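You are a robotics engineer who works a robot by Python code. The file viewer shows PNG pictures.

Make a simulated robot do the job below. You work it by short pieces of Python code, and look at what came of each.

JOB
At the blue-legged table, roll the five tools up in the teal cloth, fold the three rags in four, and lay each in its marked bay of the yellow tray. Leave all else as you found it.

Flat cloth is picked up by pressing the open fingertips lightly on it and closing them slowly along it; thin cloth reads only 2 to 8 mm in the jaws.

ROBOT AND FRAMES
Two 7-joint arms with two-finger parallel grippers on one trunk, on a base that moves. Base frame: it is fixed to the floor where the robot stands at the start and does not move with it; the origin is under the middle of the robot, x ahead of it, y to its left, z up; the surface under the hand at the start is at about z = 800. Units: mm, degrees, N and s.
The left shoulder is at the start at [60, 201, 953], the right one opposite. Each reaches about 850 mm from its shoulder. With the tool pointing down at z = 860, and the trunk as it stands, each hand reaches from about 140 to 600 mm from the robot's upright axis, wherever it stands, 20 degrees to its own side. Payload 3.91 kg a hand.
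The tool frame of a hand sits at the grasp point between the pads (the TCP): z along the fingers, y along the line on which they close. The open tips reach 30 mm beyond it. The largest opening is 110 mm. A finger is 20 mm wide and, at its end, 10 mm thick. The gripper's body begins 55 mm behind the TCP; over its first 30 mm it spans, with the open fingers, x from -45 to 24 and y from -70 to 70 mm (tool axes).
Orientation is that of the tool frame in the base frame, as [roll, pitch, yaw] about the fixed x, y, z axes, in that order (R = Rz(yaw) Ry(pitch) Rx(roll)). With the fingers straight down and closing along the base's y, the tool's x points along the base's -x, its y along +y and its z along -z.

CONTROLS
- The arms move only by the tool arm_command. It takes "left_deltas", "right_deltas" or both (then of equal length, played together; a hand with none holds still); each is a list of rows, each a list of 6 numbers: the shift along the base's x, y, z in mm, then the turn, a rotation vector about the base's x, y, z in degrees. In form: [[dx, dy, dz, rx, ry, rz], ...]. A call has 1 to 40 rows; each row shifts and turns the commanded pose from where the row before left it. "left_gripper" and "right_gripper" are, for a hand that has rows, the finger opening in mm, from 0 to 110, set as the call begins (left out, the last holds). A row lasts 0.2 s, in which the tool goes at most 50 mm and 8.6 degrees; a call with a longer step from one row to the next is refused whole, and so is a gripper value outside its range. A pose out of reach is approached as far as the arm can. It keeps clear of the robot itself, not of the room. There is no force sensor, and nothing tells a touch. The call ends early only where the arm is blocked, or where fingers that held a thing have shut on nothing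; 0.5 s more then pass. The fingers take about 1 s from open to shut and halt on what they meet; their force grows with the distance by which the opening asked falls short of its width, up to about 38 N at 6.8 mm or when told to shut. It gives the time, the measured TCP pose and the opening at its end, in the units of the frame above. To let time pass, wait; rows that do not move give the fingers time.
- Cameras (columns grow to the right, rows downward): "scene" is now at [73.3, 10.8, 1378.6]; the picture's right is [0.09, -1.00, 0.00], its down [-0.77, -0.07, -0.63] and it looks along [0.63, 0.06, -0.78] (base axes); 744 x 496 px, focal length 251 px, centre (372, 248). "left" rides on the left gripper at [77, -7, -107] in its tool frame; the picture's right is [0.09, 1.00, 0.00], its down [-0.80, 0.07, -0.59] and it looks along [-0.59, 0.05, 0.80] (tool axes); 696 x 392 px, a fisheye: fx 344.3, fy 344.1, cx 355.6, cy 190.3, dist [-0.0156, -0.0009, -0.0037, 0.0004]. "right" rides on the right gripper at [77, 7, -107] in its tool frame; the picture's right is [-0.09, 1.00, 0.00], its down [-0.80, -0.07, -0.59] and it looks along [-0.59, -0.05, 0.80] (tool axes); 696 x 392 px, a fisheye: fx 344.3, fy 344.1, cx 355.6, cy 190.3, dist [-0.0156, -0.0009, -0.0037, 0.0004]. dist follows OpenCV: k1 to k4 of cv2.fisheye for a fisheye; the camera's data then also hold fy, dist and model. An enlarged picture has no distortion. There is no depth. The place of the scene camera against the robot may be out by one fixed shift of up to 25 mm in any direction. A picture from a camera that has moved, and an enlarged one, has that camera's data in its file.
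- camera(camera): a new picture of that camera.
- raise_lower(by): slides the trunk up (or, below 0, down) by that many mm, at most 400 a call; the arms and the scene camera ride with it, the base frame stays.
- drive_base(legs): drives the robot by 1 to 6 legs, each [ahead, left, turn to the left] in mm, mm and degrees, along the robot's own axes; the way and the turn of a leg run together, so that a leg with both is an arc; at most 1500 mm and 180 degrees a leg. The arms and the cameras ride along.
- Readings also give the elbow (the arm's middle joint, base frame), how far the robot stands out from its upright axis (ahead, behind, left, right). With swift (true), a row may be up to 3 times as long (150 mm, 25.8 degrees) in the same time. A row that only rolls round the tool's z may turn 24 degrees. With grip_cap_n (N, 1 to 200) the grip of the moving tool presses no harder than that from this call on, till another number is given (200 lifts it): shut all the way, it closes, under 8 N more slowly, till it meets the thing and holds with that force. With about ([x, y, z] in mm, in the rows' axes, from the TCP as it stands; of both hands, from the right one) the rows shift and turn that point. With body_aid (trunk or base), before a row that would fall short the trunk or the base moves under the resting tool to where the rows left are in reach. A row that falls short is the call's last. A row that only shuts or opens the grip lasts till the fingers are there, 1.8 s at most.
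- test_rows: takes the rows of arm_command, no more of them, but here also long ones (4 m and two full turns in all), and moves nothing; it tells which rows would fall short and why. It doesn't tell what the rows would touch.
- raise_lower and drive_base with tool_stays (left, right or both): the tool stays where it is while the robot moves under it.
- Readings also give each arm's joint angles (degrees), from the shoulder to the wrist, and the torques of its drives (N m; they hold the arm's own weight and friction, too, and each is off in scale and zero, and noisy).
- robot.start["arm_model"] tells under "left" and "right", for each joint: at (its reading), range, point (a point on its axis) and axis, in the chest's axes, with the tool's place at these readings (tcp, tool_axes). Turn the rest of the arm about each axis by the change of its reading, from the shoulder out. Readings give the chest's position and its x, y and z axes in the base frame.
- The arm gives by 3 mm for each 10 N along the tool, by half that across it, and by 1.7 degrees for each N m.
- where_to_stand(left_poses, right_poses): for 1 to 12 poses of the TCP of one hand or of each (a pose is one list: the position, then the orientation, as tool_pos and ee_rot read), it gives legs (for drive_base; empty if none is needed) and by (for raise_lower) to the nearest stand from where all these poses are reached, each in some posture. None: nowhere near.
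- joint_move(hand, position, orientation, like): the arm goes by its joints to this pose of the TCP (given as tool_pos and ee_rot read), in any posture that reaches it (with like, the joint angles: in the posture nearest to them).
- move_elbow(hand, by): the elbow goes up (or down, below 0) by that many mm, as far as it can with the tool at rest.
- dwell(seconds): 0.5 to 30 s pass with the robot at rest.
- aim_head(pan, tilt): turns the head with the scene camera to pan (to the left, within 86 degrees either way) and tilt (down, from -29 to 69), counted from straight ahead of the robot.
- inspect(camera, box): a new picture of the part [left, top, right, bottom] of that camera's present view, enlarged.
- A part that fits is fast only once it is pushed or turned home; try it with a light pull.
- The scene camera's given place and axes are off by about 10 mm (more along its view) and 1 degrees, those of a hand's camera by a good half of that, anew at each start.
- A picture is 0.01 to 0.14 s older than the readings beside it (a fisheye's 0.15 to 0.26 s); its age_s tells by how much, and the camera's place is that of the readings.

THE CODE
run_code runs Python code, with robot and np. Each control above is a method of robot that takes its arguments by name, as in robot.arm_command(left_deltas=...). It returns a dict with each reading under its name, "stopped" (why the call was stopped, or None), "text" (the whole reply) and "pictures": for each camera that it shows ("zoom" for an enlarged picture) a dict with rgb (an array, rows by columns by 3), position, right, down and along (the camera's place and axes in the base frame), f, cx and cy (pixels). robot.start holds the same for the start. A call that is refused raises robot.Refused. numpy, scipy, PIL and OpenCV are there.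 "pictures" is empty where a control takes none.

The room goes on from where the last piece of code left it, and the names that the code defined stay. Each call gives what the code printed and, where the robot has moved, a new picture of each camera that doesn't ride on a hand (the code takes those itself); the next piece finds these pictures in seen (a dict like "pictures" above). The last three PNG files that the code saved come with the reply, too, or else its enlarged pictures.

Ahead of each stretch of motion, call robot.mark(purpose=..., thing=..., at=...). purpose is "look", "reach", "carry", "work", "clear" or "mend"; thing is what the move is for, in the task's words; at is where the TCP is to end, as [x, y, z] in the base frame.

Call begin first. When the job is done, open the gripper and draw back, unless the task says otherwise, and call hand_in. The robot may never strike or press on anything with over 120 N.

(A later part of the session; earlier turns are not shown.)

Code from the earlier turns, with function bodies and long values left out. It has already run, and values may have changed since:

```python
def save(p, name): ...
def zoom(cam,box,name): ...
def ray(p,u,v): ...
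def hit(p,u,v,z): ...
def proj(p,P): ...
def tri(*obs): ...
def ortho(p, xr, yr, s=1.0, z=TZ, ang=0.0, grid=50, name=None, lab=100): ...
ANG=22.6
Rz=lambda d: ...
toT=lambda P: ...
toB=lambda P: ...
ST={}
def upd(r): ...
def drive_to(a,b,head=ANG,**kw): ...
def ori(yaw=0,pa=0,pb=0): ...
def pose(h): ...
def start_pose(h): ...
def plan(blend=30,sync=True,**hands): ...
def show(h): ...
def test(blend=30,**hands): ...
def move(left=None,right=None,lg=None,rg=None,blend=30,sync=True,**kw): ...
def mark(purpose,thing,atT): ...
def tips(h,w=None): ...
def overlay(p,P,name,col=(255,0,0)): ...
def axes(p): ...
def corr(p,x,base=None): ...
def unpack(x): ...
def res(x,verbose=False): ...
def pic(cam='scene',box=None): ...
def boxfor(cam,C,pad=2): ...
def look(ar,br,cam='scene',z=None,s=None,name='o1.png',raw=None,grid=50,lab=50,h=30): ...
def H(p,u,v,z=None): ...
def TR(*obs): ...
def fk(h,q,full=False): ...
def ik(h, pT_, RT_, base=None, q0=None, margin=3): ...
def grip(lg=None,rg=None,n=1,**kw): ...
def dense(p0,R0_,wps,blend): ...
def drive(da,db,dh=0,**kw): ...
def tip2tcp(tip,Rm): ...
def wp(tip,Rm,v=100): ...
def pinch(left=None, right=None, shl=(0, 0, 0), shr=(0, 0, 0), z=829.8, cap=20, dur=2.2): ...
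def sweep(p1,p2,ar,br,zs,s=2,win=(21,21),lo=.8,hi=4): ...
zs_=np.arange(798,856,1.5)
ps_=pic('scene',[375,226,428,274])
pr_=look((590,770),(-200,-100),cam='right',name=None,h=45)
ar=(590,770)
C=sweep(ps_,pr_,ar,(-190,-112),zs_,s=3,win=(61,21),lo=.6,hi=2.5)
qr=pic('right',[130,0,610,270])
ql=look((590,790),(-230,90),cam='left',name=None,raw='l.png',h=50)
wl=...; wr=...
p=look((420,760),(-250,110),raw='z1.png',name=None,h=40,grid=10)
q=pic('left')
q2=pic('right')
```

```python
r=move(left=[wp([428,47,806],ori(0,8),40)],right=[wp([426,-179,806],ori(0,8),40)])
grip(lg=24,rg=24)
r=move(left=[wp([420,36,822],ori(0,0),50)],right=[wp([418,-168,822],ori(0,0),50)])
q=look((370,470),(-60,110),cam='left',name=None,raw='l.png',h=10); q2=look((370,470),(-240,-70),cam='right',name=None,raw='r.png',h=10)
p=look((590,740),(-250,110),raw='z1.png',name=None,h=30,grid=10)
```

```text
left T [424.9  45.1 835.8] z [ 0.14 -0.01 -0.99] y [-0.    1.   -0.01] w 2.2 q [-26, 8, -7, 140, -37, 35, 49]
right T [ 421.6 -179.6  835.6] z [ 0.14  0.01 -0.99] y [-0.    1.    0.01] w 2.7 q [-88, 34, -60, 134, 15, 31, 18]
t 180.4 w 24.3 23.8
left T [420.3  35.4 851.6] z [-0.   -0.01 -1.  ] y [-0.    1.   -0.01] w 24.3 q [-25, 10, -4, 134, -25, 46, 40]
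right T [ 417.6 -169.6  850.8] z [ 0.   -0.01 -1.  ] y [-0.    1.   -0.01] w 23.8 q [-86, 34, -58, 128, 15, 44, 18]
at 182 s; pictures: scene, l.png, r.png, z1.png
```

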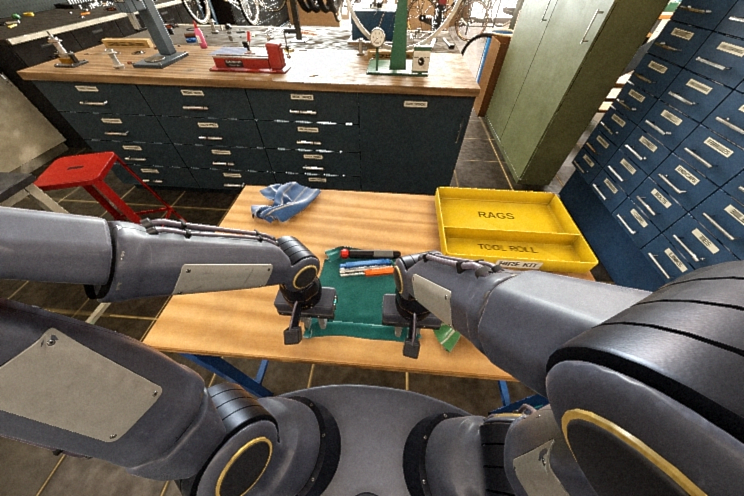

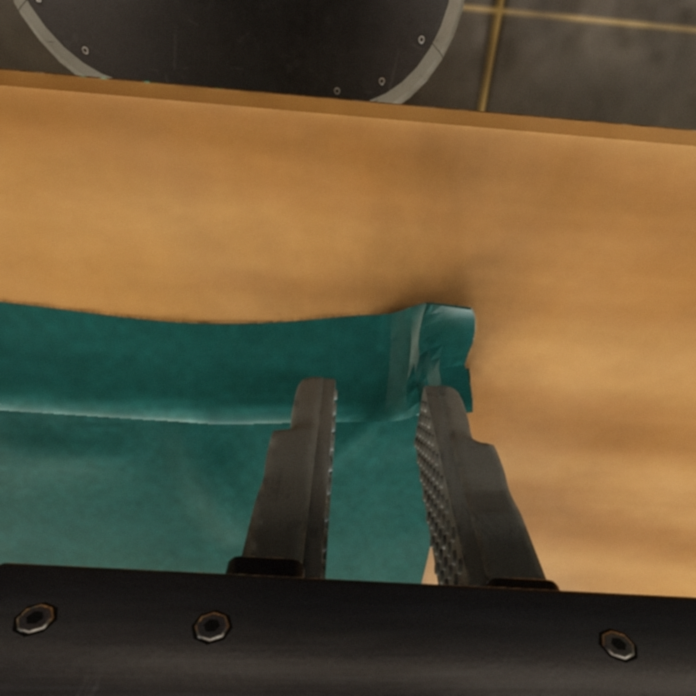

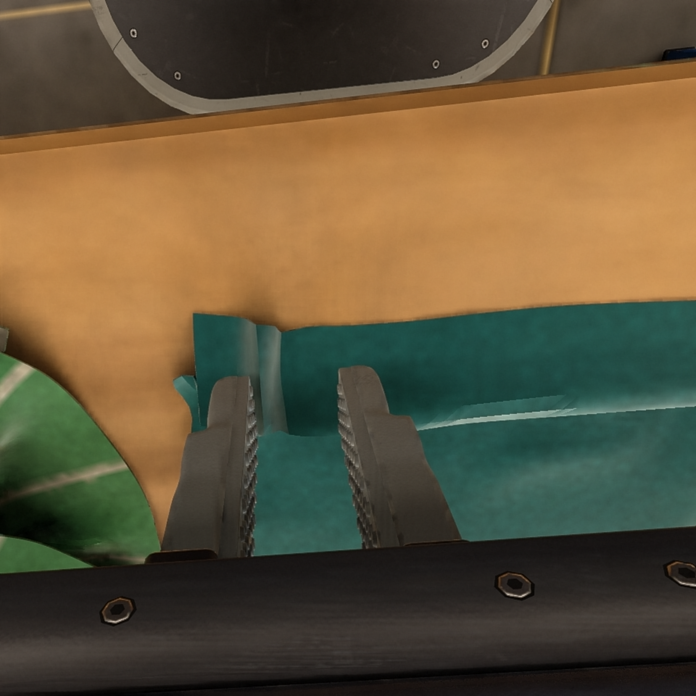

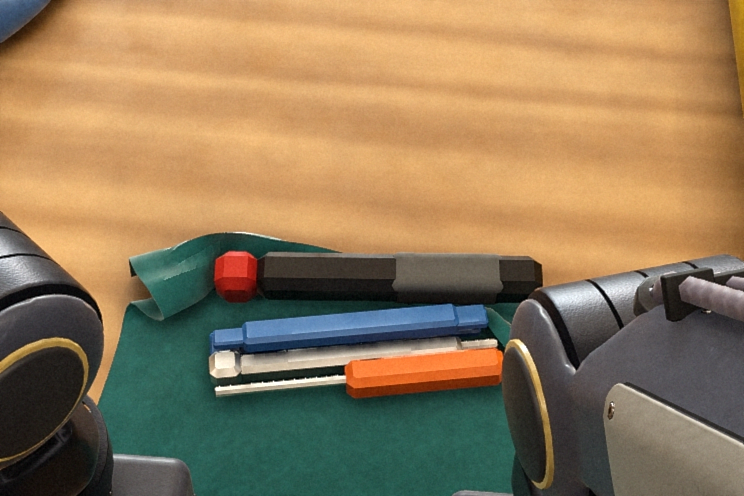

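```python
print(H(q,250,322,804),H(q,250,423,806),H(q2,450,318,804),H(q2,450,425,806))
mark('mend','smooth the near edge of the teal cloth',[375,26,831])
r=move(left=[([409,26,840],None,50),([409,26,831.6],None,25),([378,27,830.8],None,30),([378,27,850],None,50)],right=[([408,-156,840],None,50),([408,-156,831.4],None,25),([377,-157,830.6],None,30),([377,-157,850],None,50)],blend=1)
q=look((350,470),(-60,110),cam='left',name=None,raw='l.png',h=10); q2=look((350,470),(-240,-70),cam='right',name=None,raw='r.png',h=10)
p=look((360,740),(-250,110),raw='z1.png',name=None,h=30,grid=10)
```

```text
[402.7  -3.8 804. ] [436.8  -5.2 806. ] [ 402.8 -122.4  804. ] [ 438.6 -119.2  806. ]
left T [378.7  26.4 848.8] z [ 0.   -0.01 -1.  ] y [-0.    1.   -0.01] w 24.3 q [-29, 6, -2, 141, -25, 45, 47]
right T [ 377.2 -158.   848.3] z [ 0.   -0.01 -1.  ] y [-0.    1.   -0.01] w 23.8 q [-94, 32, -58, 133, 16, 43, 24]
at 185 s; pictures: scene, l.png, r.png, z1.png
```

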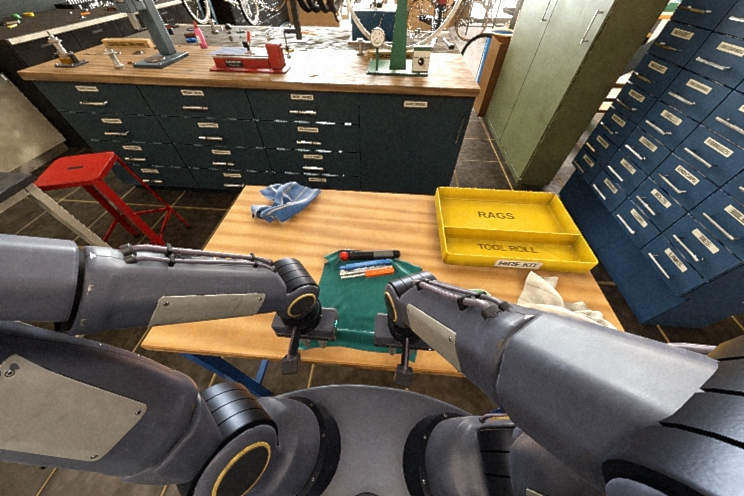

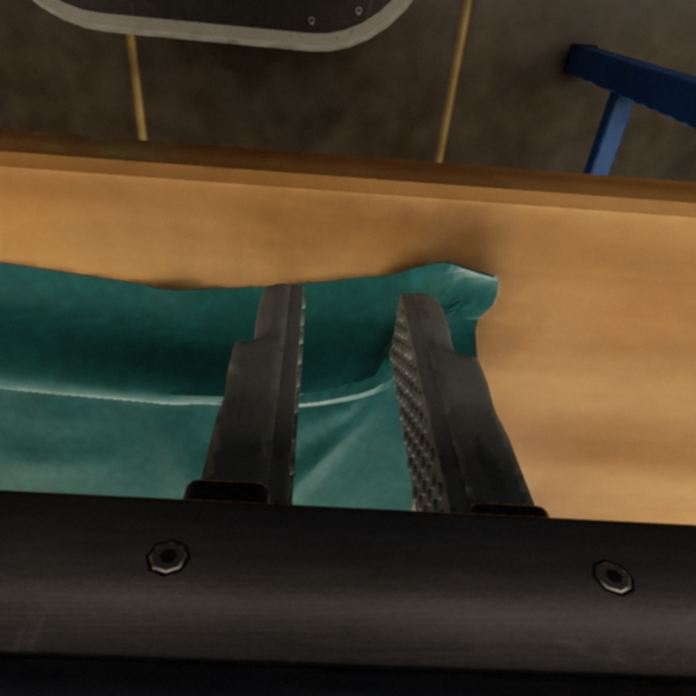

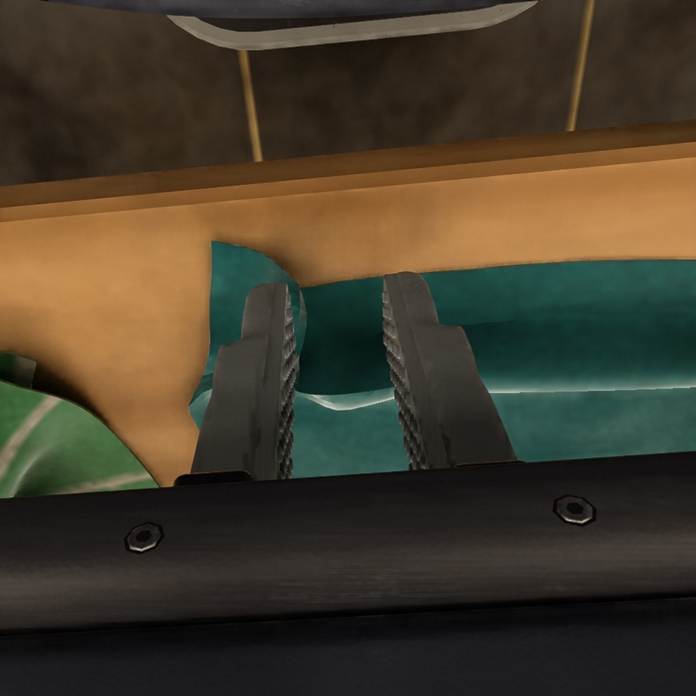

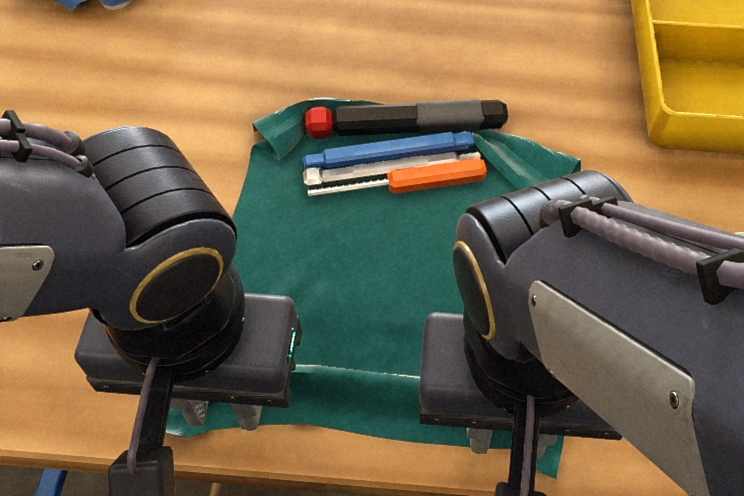

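```python
print('pump',H(p,305,122,813),H(p,508,113,813))
mark('mend','pump back onto the teal cloth',[685,-68,880])
r=move(left=[([400,40,900],None,150),([640,110,900],ori(-90),240)],right=[([400,-165,900],None,150),([682,-68,890],ori(94),240)],lg=36,rg=38)
p=look((570,740),(-250,110),raw='z1.png',name=None,h=30,grid=10)
q=look((590,740),(-130,110),cam='left',name=None,raw='l.png',h=25); q2=look((590,740),(-240,0),cam='right',name=None,raw='r.png',h=25)
```

```text
pump [626.3  16.5 813. ] [ 651.6 -155.3  813. ]
left T [640.5 109.  899.2] z [ 0.   -0.01 -1.  ] y [1. 0. 0.] w 36.2 q [-3, 29, 2, 88, -22, 66, -76]
right T [682.1 -69.  889. ] z [ 0.01 -0.   -1.  ] y [-1.   -0.07 -0.01] w 37.8 q [-42, 58, -25, 61, 3, 73, -69]
at 189 s; pictures: scene, z1.png, l.png, r.png
```

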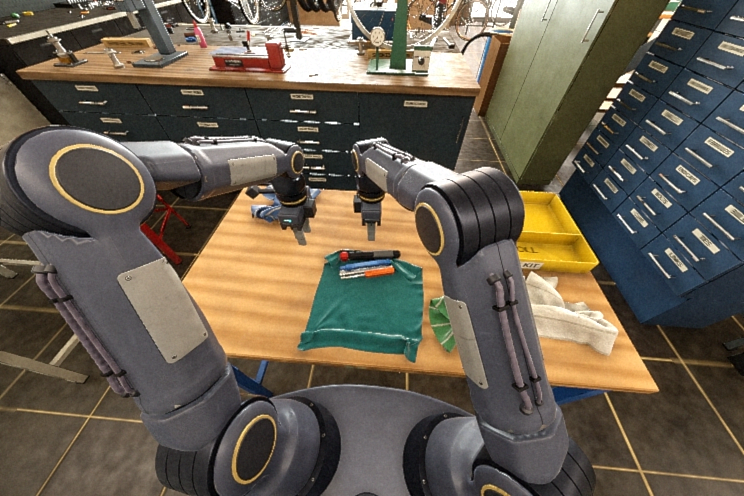

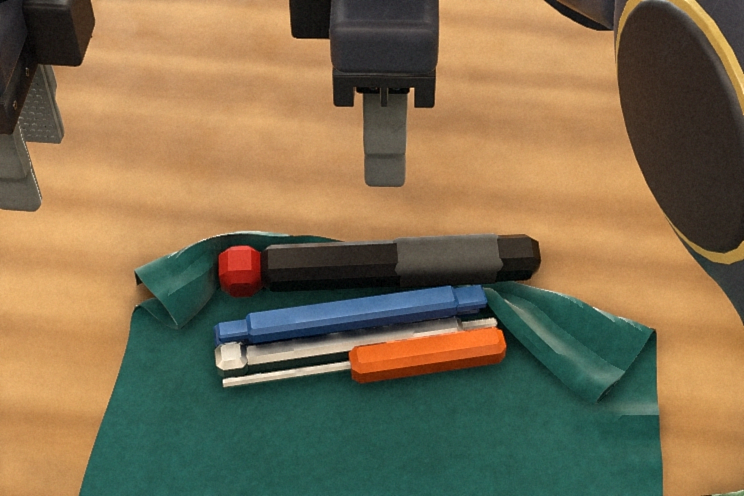

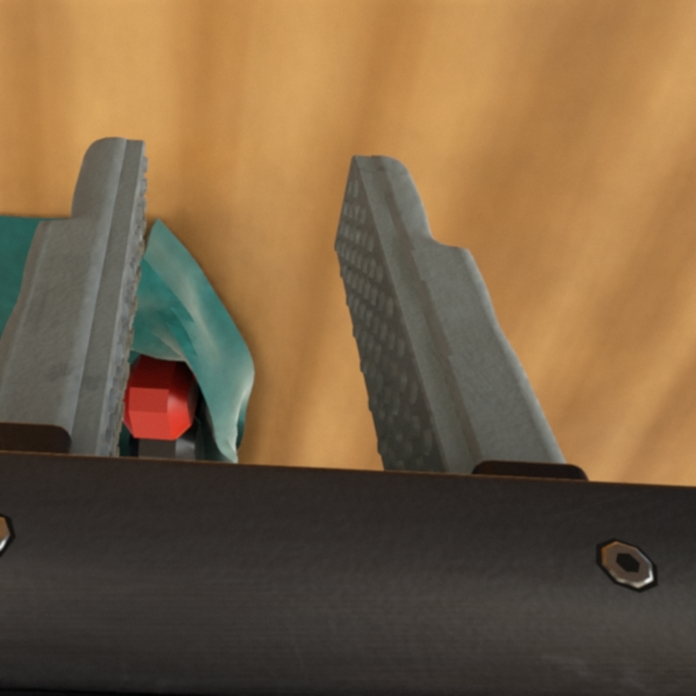

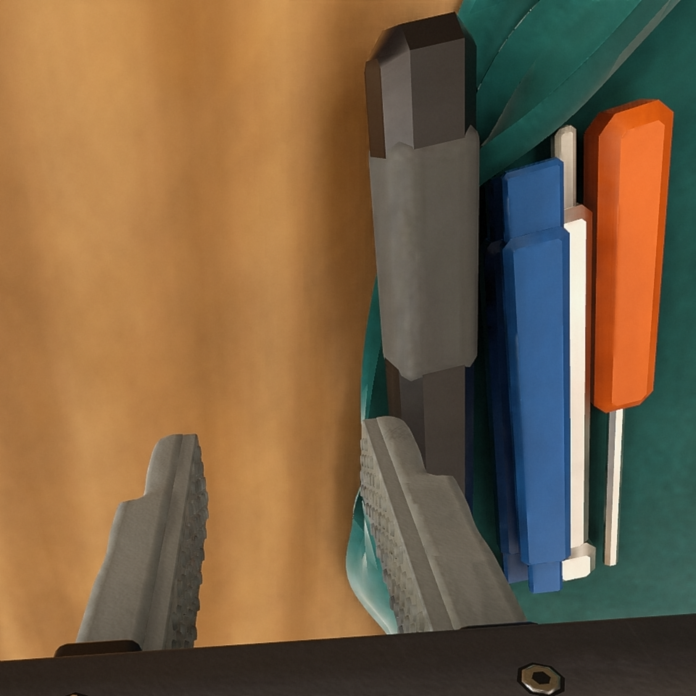

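```python
ortho(q2,(550,690),(-180,30),5,z=813,ang=ANG,name='o1.png',grid=10,lab=20)
print(TR((p,485,287),(q2,535,160)),TR((p,216,326),(q2,545,590)),TR((p,505,345),(q2,635,103)),TR((p,223,383),(q2,611,563)),TR((p,539,253),(q2,420,28)))
```

```text
(array([ 621.2, -126.8,  821.2]), [0.9, 0.9]) (array([585.4,   9.1, 818.1]), [1.2, 1.2]) (array([ 594.7, -138. ,  808.1]), [0.1, 0.1]) (array([558.5,   3.1, 808.7]), [0.2, 0.2]) (array([ 650.4, -153.6,  816.5]), [0.6, 0.6])
at 189 s; pictures: o1.png
```

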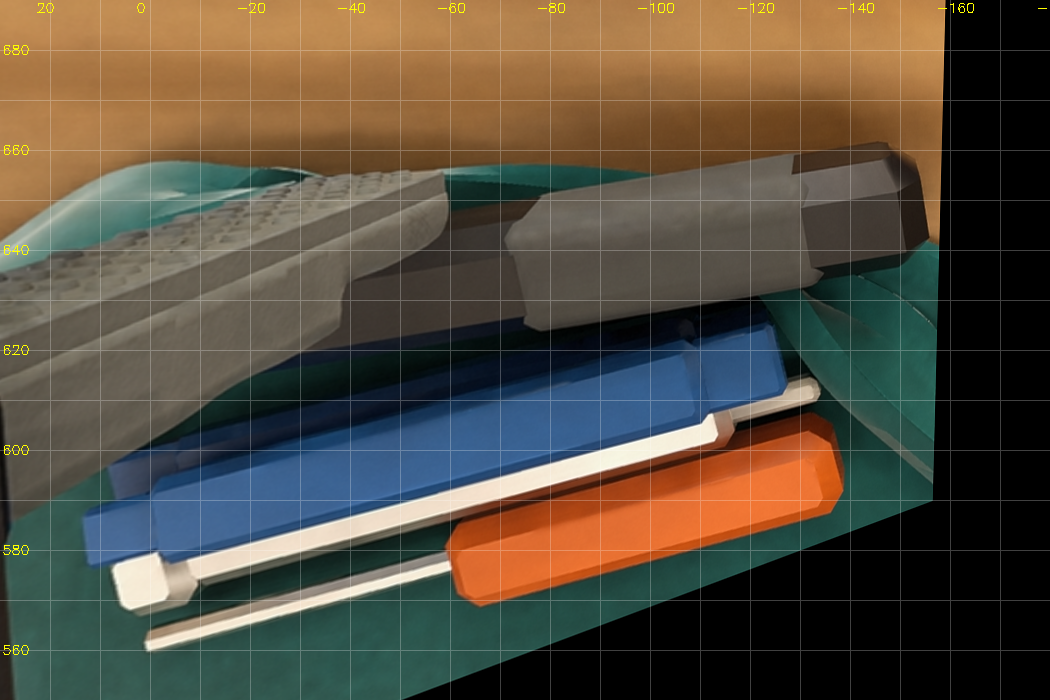

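```python
r=move(right=[([642.5,-92,866],ori(99),100),([642.5,-92,843],None,35)],rg=31,blend=4,grip_cap_n=30)
grip(rg=0)
mark('carry','pump onto the teal cloth',[541,-92,845])
r=move(right=[([644,-92,885],None,90),([541,-92,880],ori(93),150),([541,-92,846],None,50)],blend=18)
p=look((510,700),(-250,110),raw='z1.png',name=None,h=30,grid=10)
q2=pic('right',[130,0,610,270]); save(q2,'r.png')
```

```text
right T [643.4 -92.9 849.8] z [ 0.   -0.01 -1.  ] y [-0.99 -0.16  0.  ] w 30.8 q [-43, 54, -25, 77, 2, 61, -74]
t 192.1 w 36.2 21.3
right T [541.3 -93.2 845. ] z [ 0. -0. -1.] y [-1.   -0.06  0.  ] w 21.3 q [-55, 44, -27, 100, 2, 51, -62]
at 195 s; pictures: scene, z1.png, r.png
```

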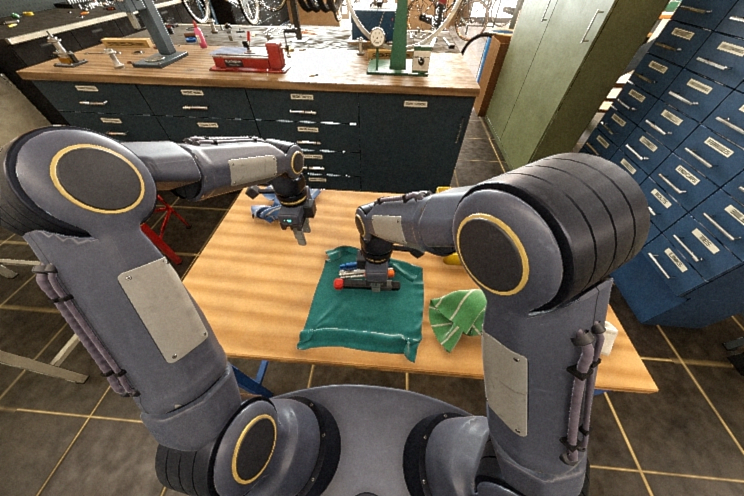

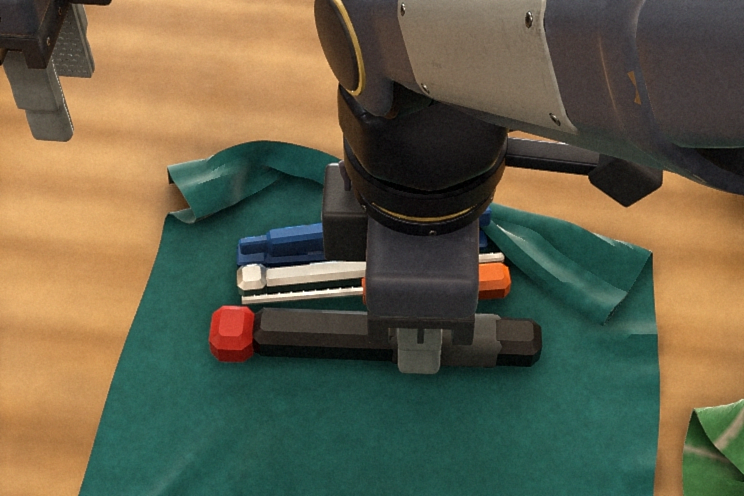

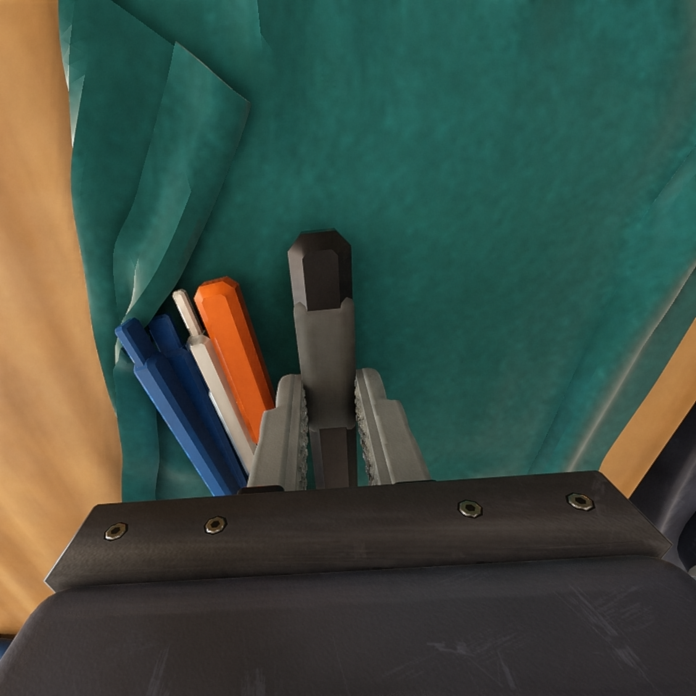

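```python
mark('mend','bunch the tools on the cloth',[600,-88,875])
r=move(right=[([535,-100,885],None,120),([500,-250,925],ori(90),200)],left=[([630,80,900],None,120),([603,-80,880],ori(-75),200)],lg=84)
p=look((540,700),(-250,110),raw='z1.png',name=None,h=30,grid=10)
q=look((540,690),(-170,40),cam='left',raw='l.png',name='o1.png',z=812,grid=10,lab=20,h=10)
```

```text
left T [603.6 -80.5 879.1] z [-0.  0. -1.] y [ 0.97  0.26 -0.  ] w 84.0 q [-26, 39, 0, 90, -21, 62, -37]
right T [ 500.8 -250.9  923.7] z [ 0.  0. -1.] y [-1.   -0.01 -0.  ] w 21.3 q [-54, 16, -38, 114, -11, 60, -68]
at 197 s; pictures: scene, z1.png, l.png, o1.png
```

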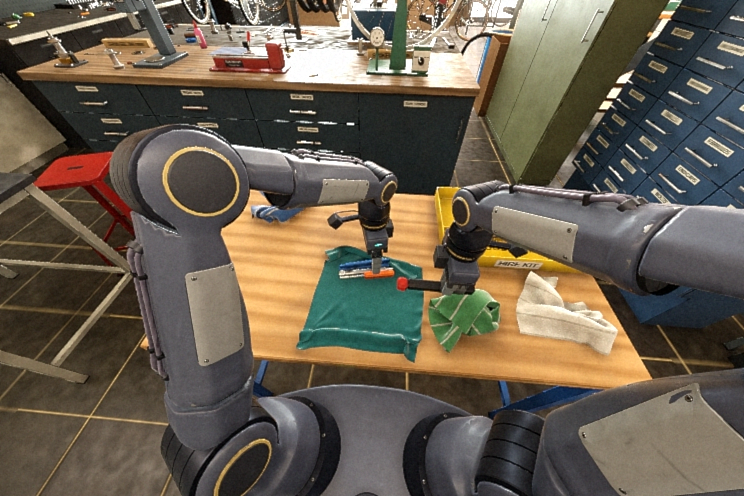

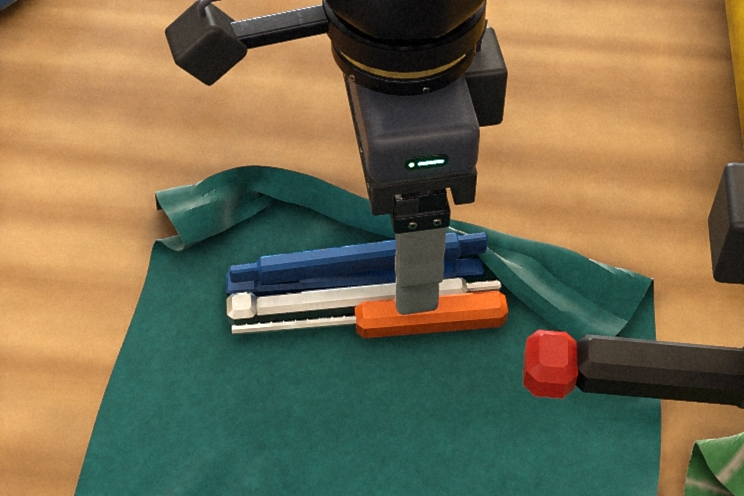

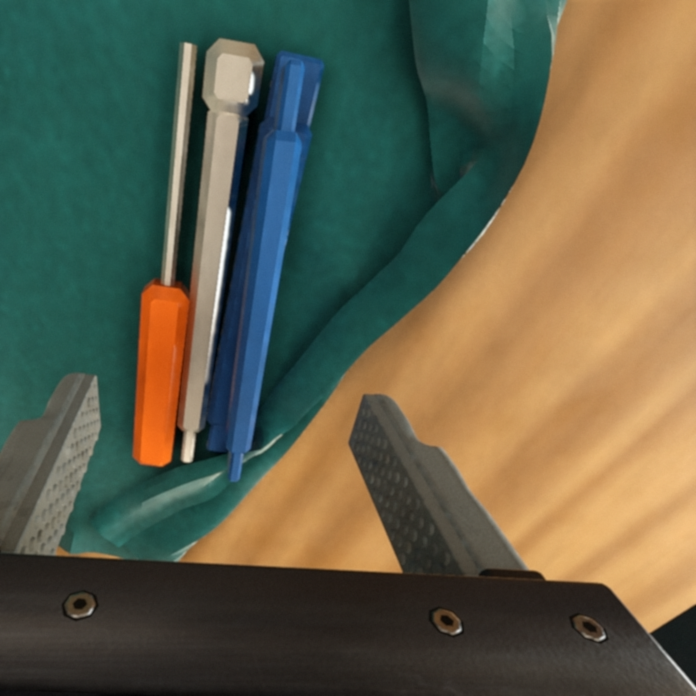

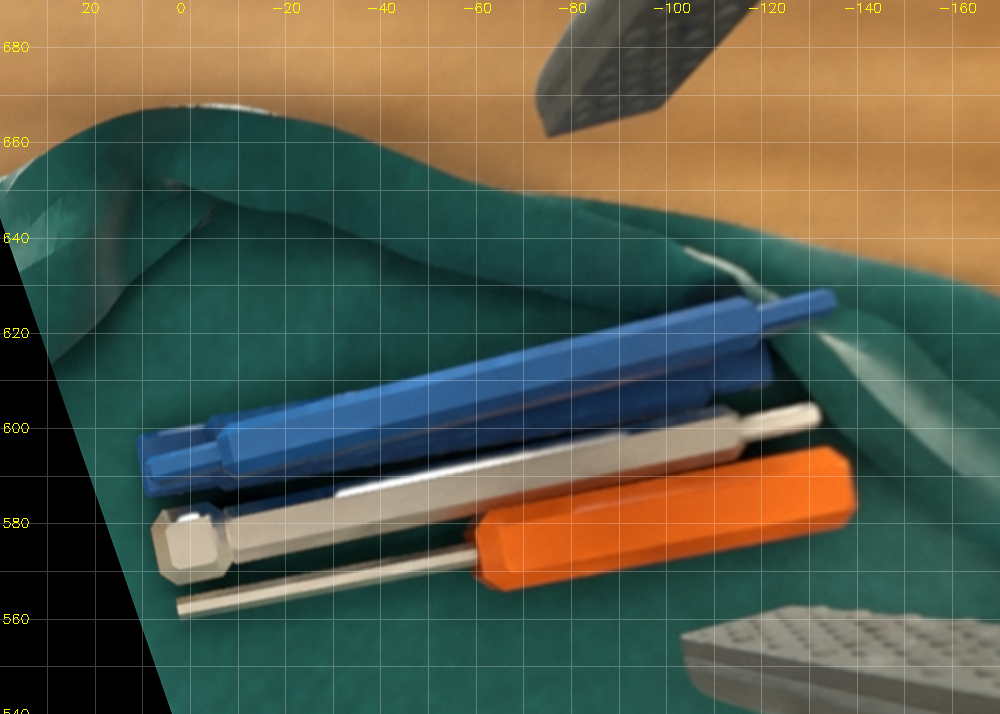

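```python
Rg=Rz(11)@ori(-90,4)
r=move(left=[wp([593.5,-78,830],Rg,80),wp([593.5,-78,805.5],Rg,40)],lg=63,blend=3)
grip(lg=38,grip_cap_n=9)
q=pic('left',[200,0,540,270]); save(q,'l.png')
p=look((540,700),(-250,110),raw='z1.png',name=None,h=30,grid=10)
```

```text
left T [590.9 -78.3 834.7] z [ 0.07  0.02 -1.  ] y [0.98 0.19 0.07] w 62.9 q [-28, 40, -1, 98, -26, 50, -35]
t 204.0 w 45.1 21.3
at 204 s; pictures: scene, l.png, z1.png
```

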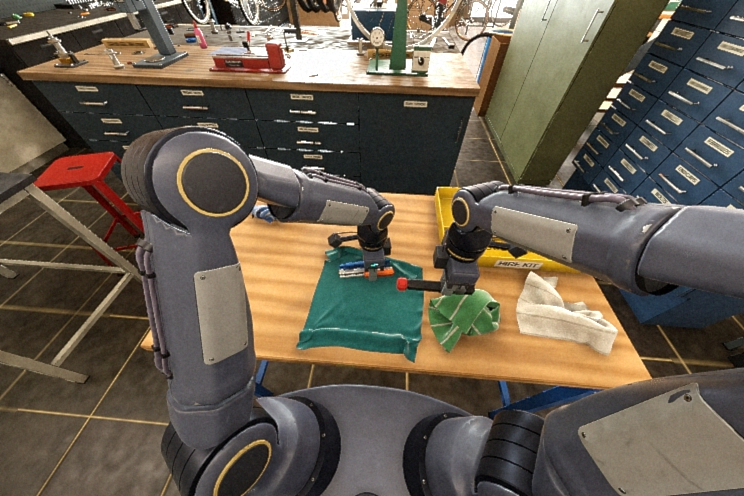

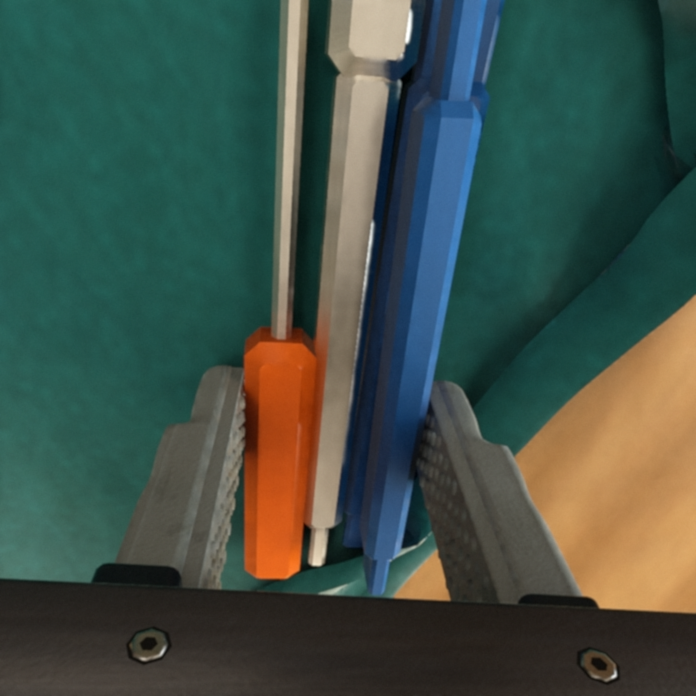

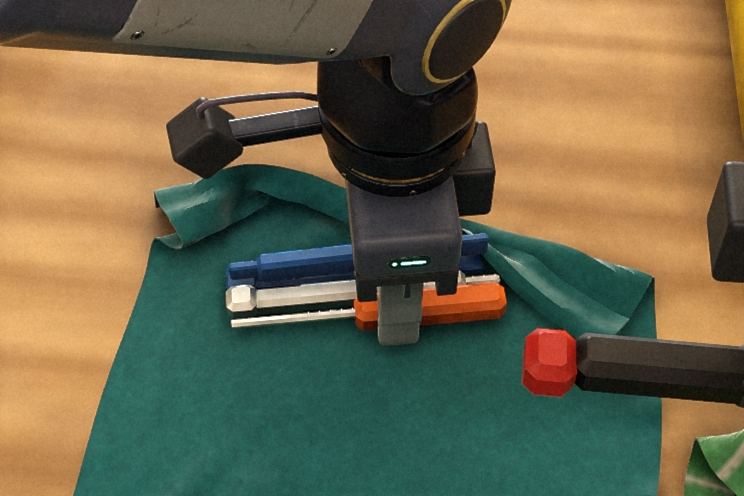

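```python
mark('carry','small tools, square on the cloth',[553,-80,835])
r=move(left=[wp([578,-79,818],Rz(5)@ori(-90,20),50),wp([558,-80,813],ori(-90,10),50),wp([553,-80,805.3],ori(-90,4),30)],blend=8,grip_cap_n=14,lg=38)
q=pic('left',[200,0,540,270]); save(q,'l.png')
p=look((500,700),(-250,110),raw='z1.png',name=None,h=30,grid=10)
```

```text
left T [551.3 -80.4 834.7] z [ 0.07 -0.   -1.  ] y [ 1.   -0.    0.07] w 44.8 q [-28, 36, 1, 106, -28, 47, -41]
at 207 s; pictures: scene, l.png, z1.png
```

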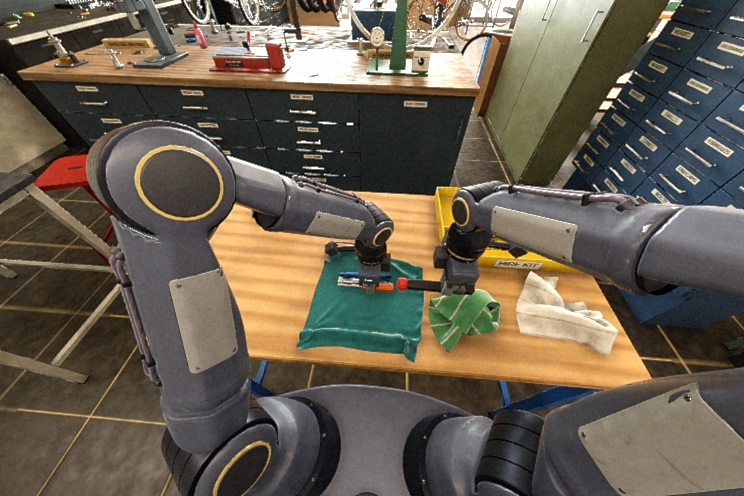

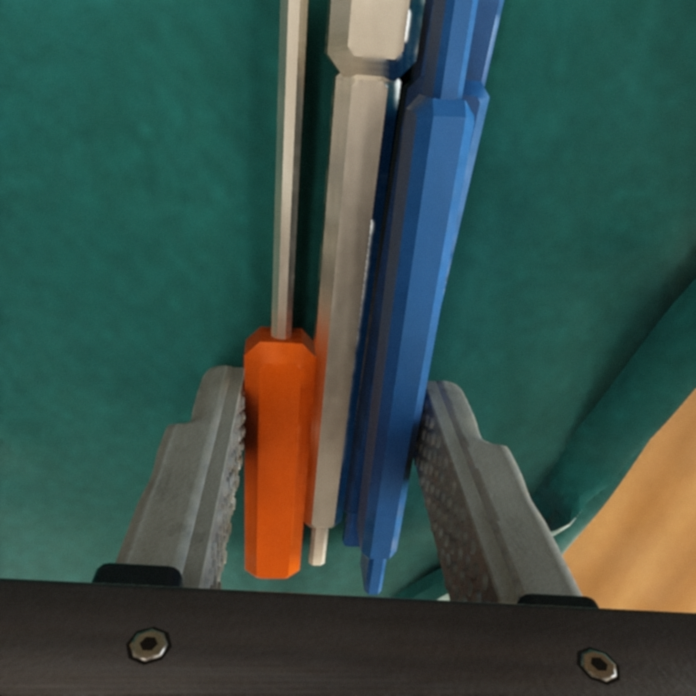

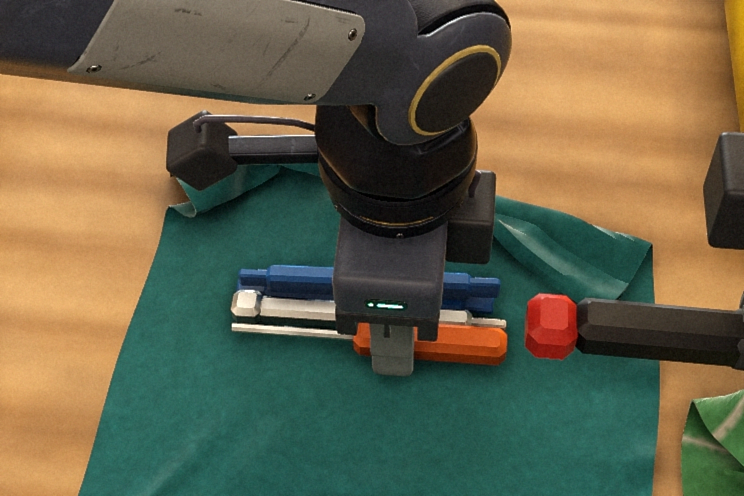

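```python
grip(lg=52)
mark('work','lay the upper lever flat',[538,-80,851])
r=move(left=[wp([553,-80,821],ori(-90,4),40),wp([537,-80,821.5],ori(-90,4),25),wp([535,-78,860],ori(-90,2),90),([600,110,900],ori(-90),220)],blend=[2,2,20],lg=None)
p=look((500,700),(-250,110),raw='z1.png',name='o1.png',h=30,grid=10,z=812,lab=20)
```

```text
t 209.2 w 51.8 21.3
left T [599.9 109.4 898.9] z [ 0. -0. -1.] y [ 1. -0.  0.] w 51.8 q [-5, 24, -1, 97, -22, 62, -74]
at 213 s; pictures: scene, z1.png, o1.png
```

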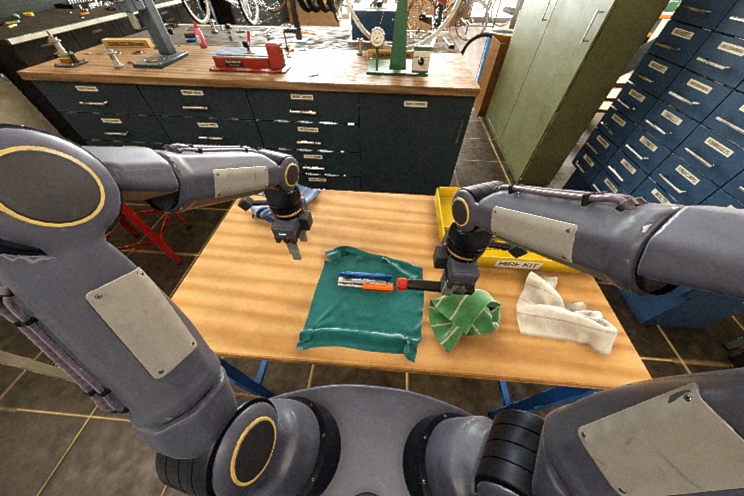

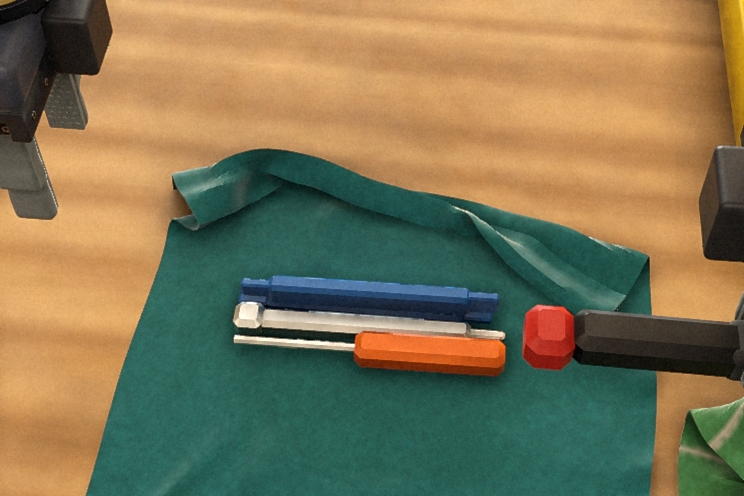

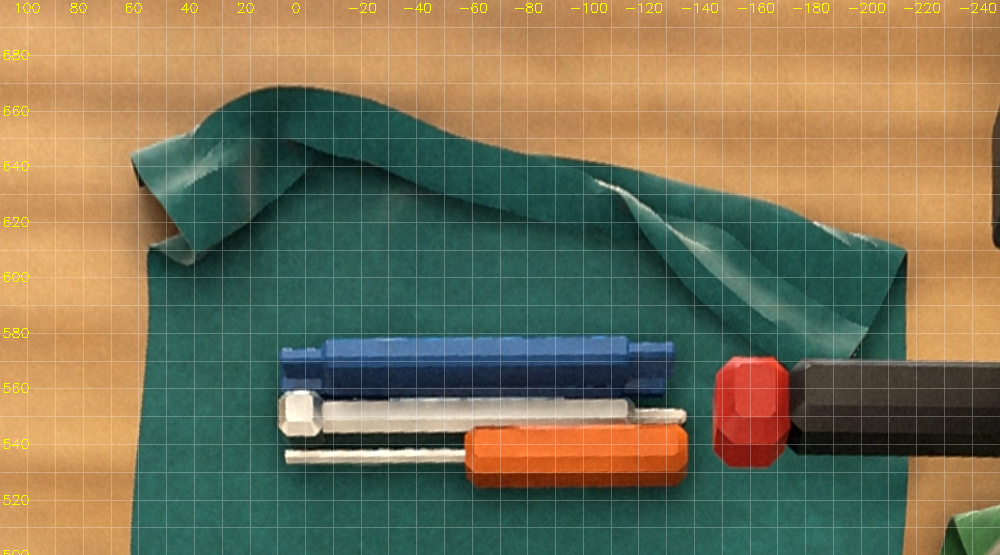

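```python
mark('carry','pump onto the teal cloth',[591,-87,846])
r=move(right=[([594,-87,885],ori(90),200),([592,-87,862],None,60)],blend=12)
q2=pic('right',[200,0,540,270]); save(q2,'r.png')
p=look((500,700),(-250,110),raw='z1.png',name=None,h=30,grid=10)
```

```text
right T [592.3 -87.  860.7] z [ 0.  0. -1.] y [-1.   -0.01 -0.  ] w 21.3 q [-51, 48, -28, 88, 3, 58, -63]
at 215 s; pictures: scene, r.png, z1.png
```

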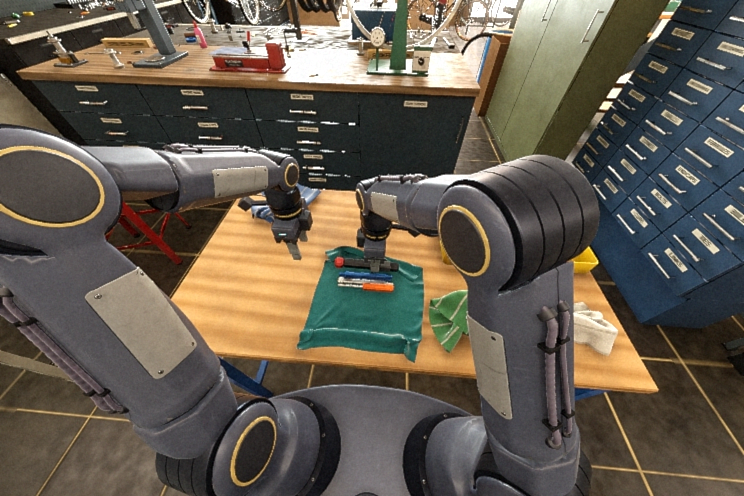

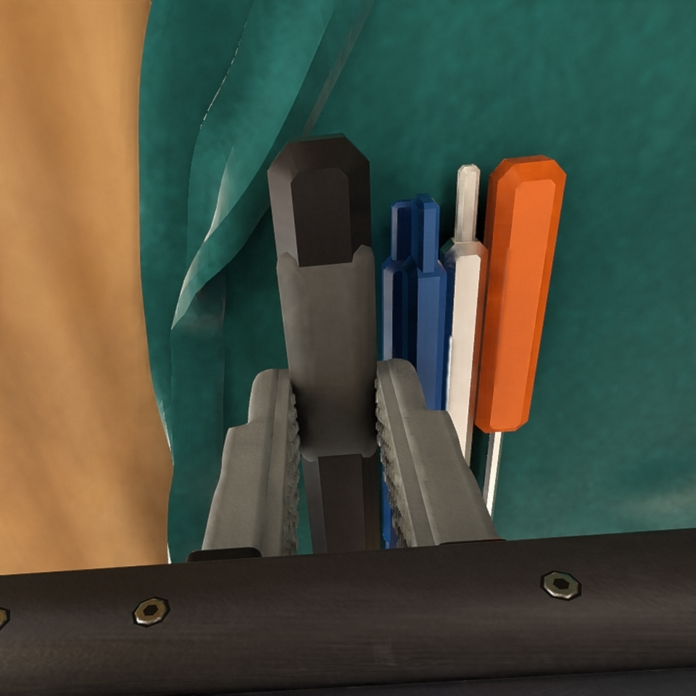

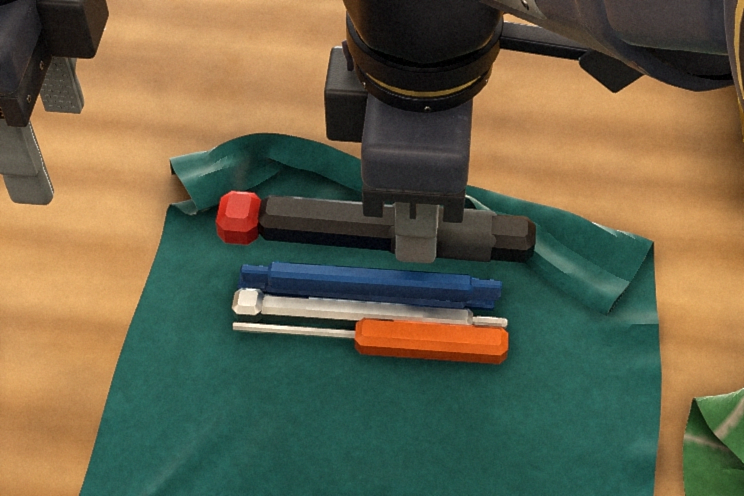

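```python
r=move(right=[([589,-87,845],None,35)])
grip(rg=28)
mark('reach','far corners of the teal cloth',[590,-185,865])
r=move(right=[([589,-87,880],None,90),([592,-188,872],ori(60),200)],left=[([612,75,890],None,90),([622,48,875],ori(-60),200)],lg=36)
p=look((500,700),(-250,110),raw='z1.png',name=None,h=30,grid=10)
q=look((590,690),(-20,80),cam='left',name=None,raw='l.png',h=25); q2=look((550,650),(-230,-120),cam='right',name=None,raw='r.png',h=15)
```

```text
right T [589.4 -86.5 844.4] z [ 0.    0.01 -1.  ] y [-1. -0. -0.] w 21.3 q [-50, 49, -27, 90, 4, 55, -63]
t 217.6 w 51.8 28.4
left T [622.2  47.3 874.1] z [-0. -0. -1.] y [ 0.87  0.5  -0.  ] w 35.9 q [-16, 32, -7, 94, -19, 59, -40]
right T [ 592.3 -189.6  870.6] z [ 0.  0. -1.] y [-0.87  0.5   0.  ] w 28.1 q [-49, 40, -39, 97, 6, 56, -47]
at 220 s; pictures: scene, z1.png, l.png, r.png
```

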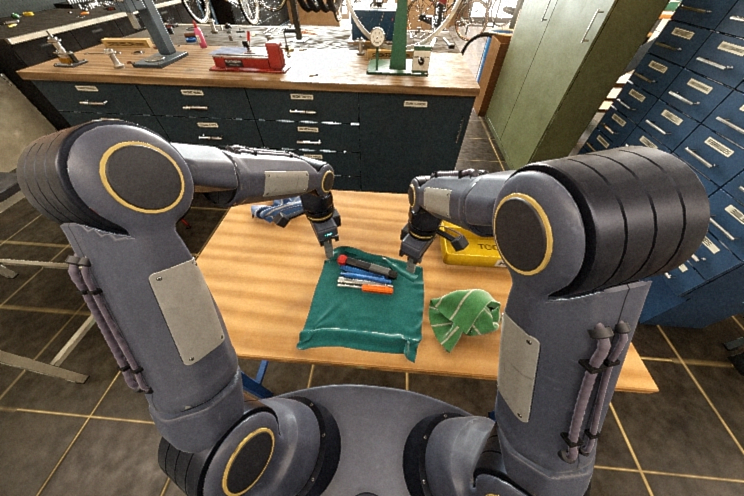

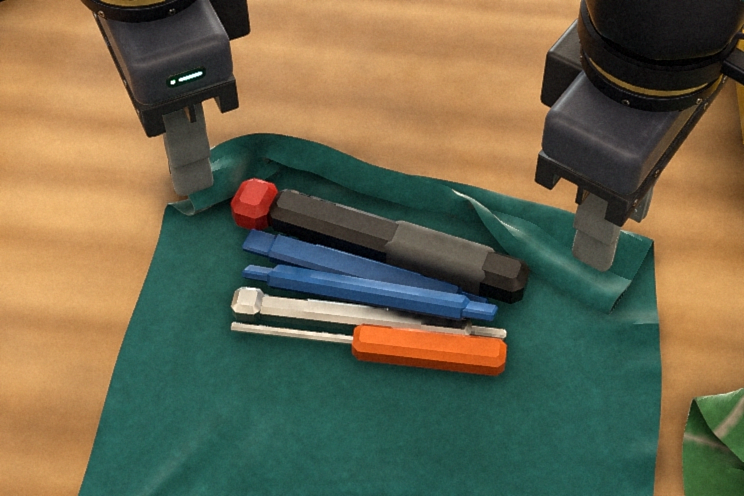

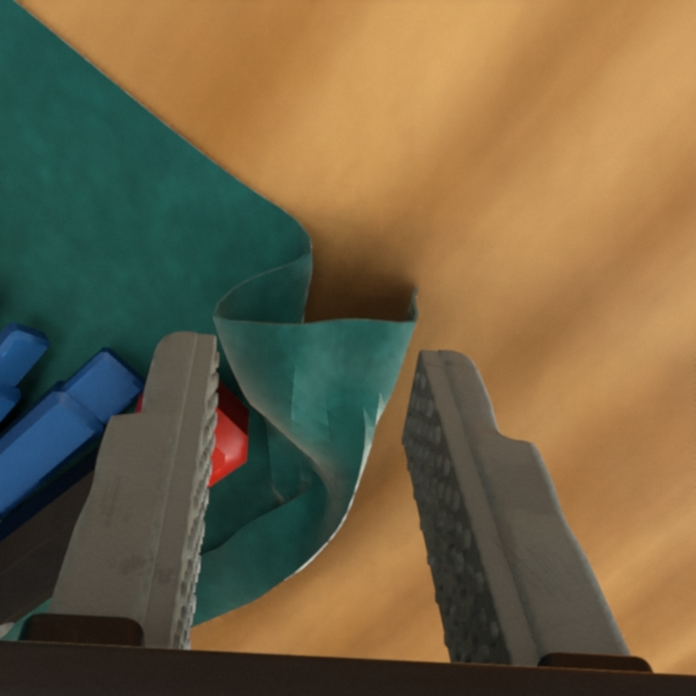

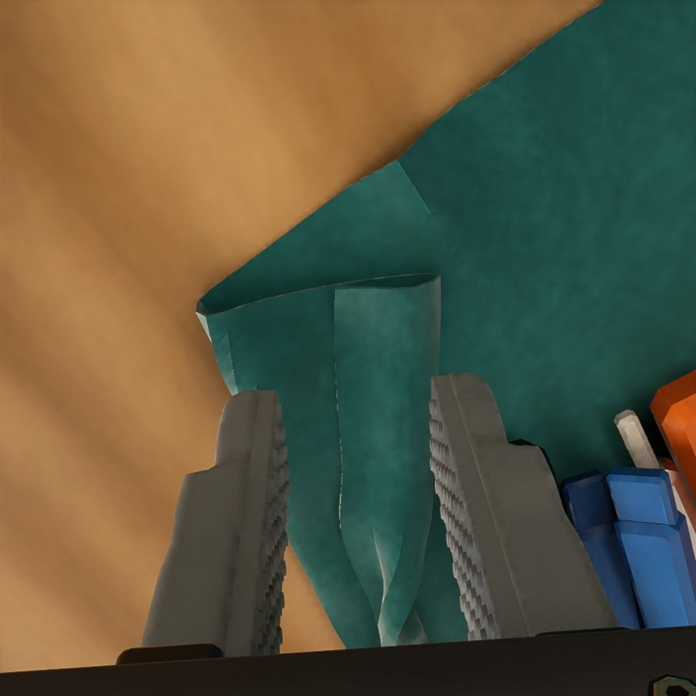

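```python
print('L wall top',TR((p,171,158),(q,416,320)),'corner',TR((p,172,176),(q,415,290)),'roof near',TR((p,192,205),(q,215,318)),'base',H(q,310,250,801))
print('L wall inner',H(q,380,410,815),H(q,345,520,812))
print('R hemfold',TR((p,611,311),(q2,440,277)),'corner',TR((p,628,287),(q2,335,290)),'basefold',TR((p,654,240),(q2,200,305)))
print(H(q2,437,380,804),H(q2,340,420,805),H(q2,430,500,804),H(q2,342,520,805))
print('pump',H(p,232,200,815),H(p,528,281,813))
```

```text
L wall top (array([640.9,  60.6, 816.1]), [0.1, 0.1]) corner (array([641.9,  61.9, 799. ]), [1.1, 1.1]) roof near (array([603.5,  39.9, 823.2]), [0.5, 0.5]) base [616.9  55.7 801. ]
L wall inner [649.2  37.9 815. ] [664.1   4.9 812. ]
R hemfold (array([ 566. , -193.2,  805.3]), [0.1, 0.1]) corner (array([ 587. , -203.2,  799.5]), [1.0, 1.0]) basefold (array([ 613.4, -218.6,  806.6]), [0.8, 0.8])
[ 579.3 -171.5  804. ] [ 604.2 -176.6  805. ] [ 598.5 -142.5  804. ] [ 620.9 -151.3  805. ]
pump [614.5  20.5 815. ] [ 576.1 -147.6  813. ]
at 220 s; pictures: none, as the robot has not moved
```

```python
mark('work','pinch the far corners of the teal cloth',[583,-188,832])
r=move(left=[([637.4,47.4,860],ori(-71),100),([637.4,47.4,833.5],None,40)],right=[([583,-187,855],ori(59),100),([583,-187,833],None,40)],lg=28,rg=33,blend=4)
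d=np.array([.85,-.52,0])*12
r=move(left=[([637.4,47.4,833.5],None,5)],right=[(np.array([583,-187,833])+d,None,5)],lg=0,rg=0,grip_cap_n=7)
grip(lg=0,rg=0,grip_cap_n=16)
q=pic('left',[230,40,510,270]); save(q,'l.png'); q2=pic('right',[230,40,510,270]); save(q2,'r.png')
p=look((500,700),(-250,110),raw='z1.png',name=None,h=30,grid=10)
```

```text
left T [637.3  46.6 832.6] z [-0. -0. -1.] y [ 0.95  0.32 -0.  ] w 26.7 q [-13, 38, -5, 92, -21, 55, -50]
right T [ 582.9 -188.4  832.1] z [-0. -0. -1.] y [-0.86  0.51  0.  ] w 33.2 q [-48, 44, -38, 101, 8, 49, -48]
left T [637.9  47.1 832.8] z [-0. -0. -1.] y [ 0.95  0.32 -0.  ] w 2.4 q [-12, 38, -5, 92, -20, 55, -50]
right T [ 593.5 -195.1  832.7] z [-0. -0. -1.] y [-0.86  0.51  0.  ] w 2.4 q [-46, 44, -38, 99, 8, 50, -49]
t 227.3 w 2.2 2.4
at 227 s; pictures: scene, l.png, r.png, z1.png
```

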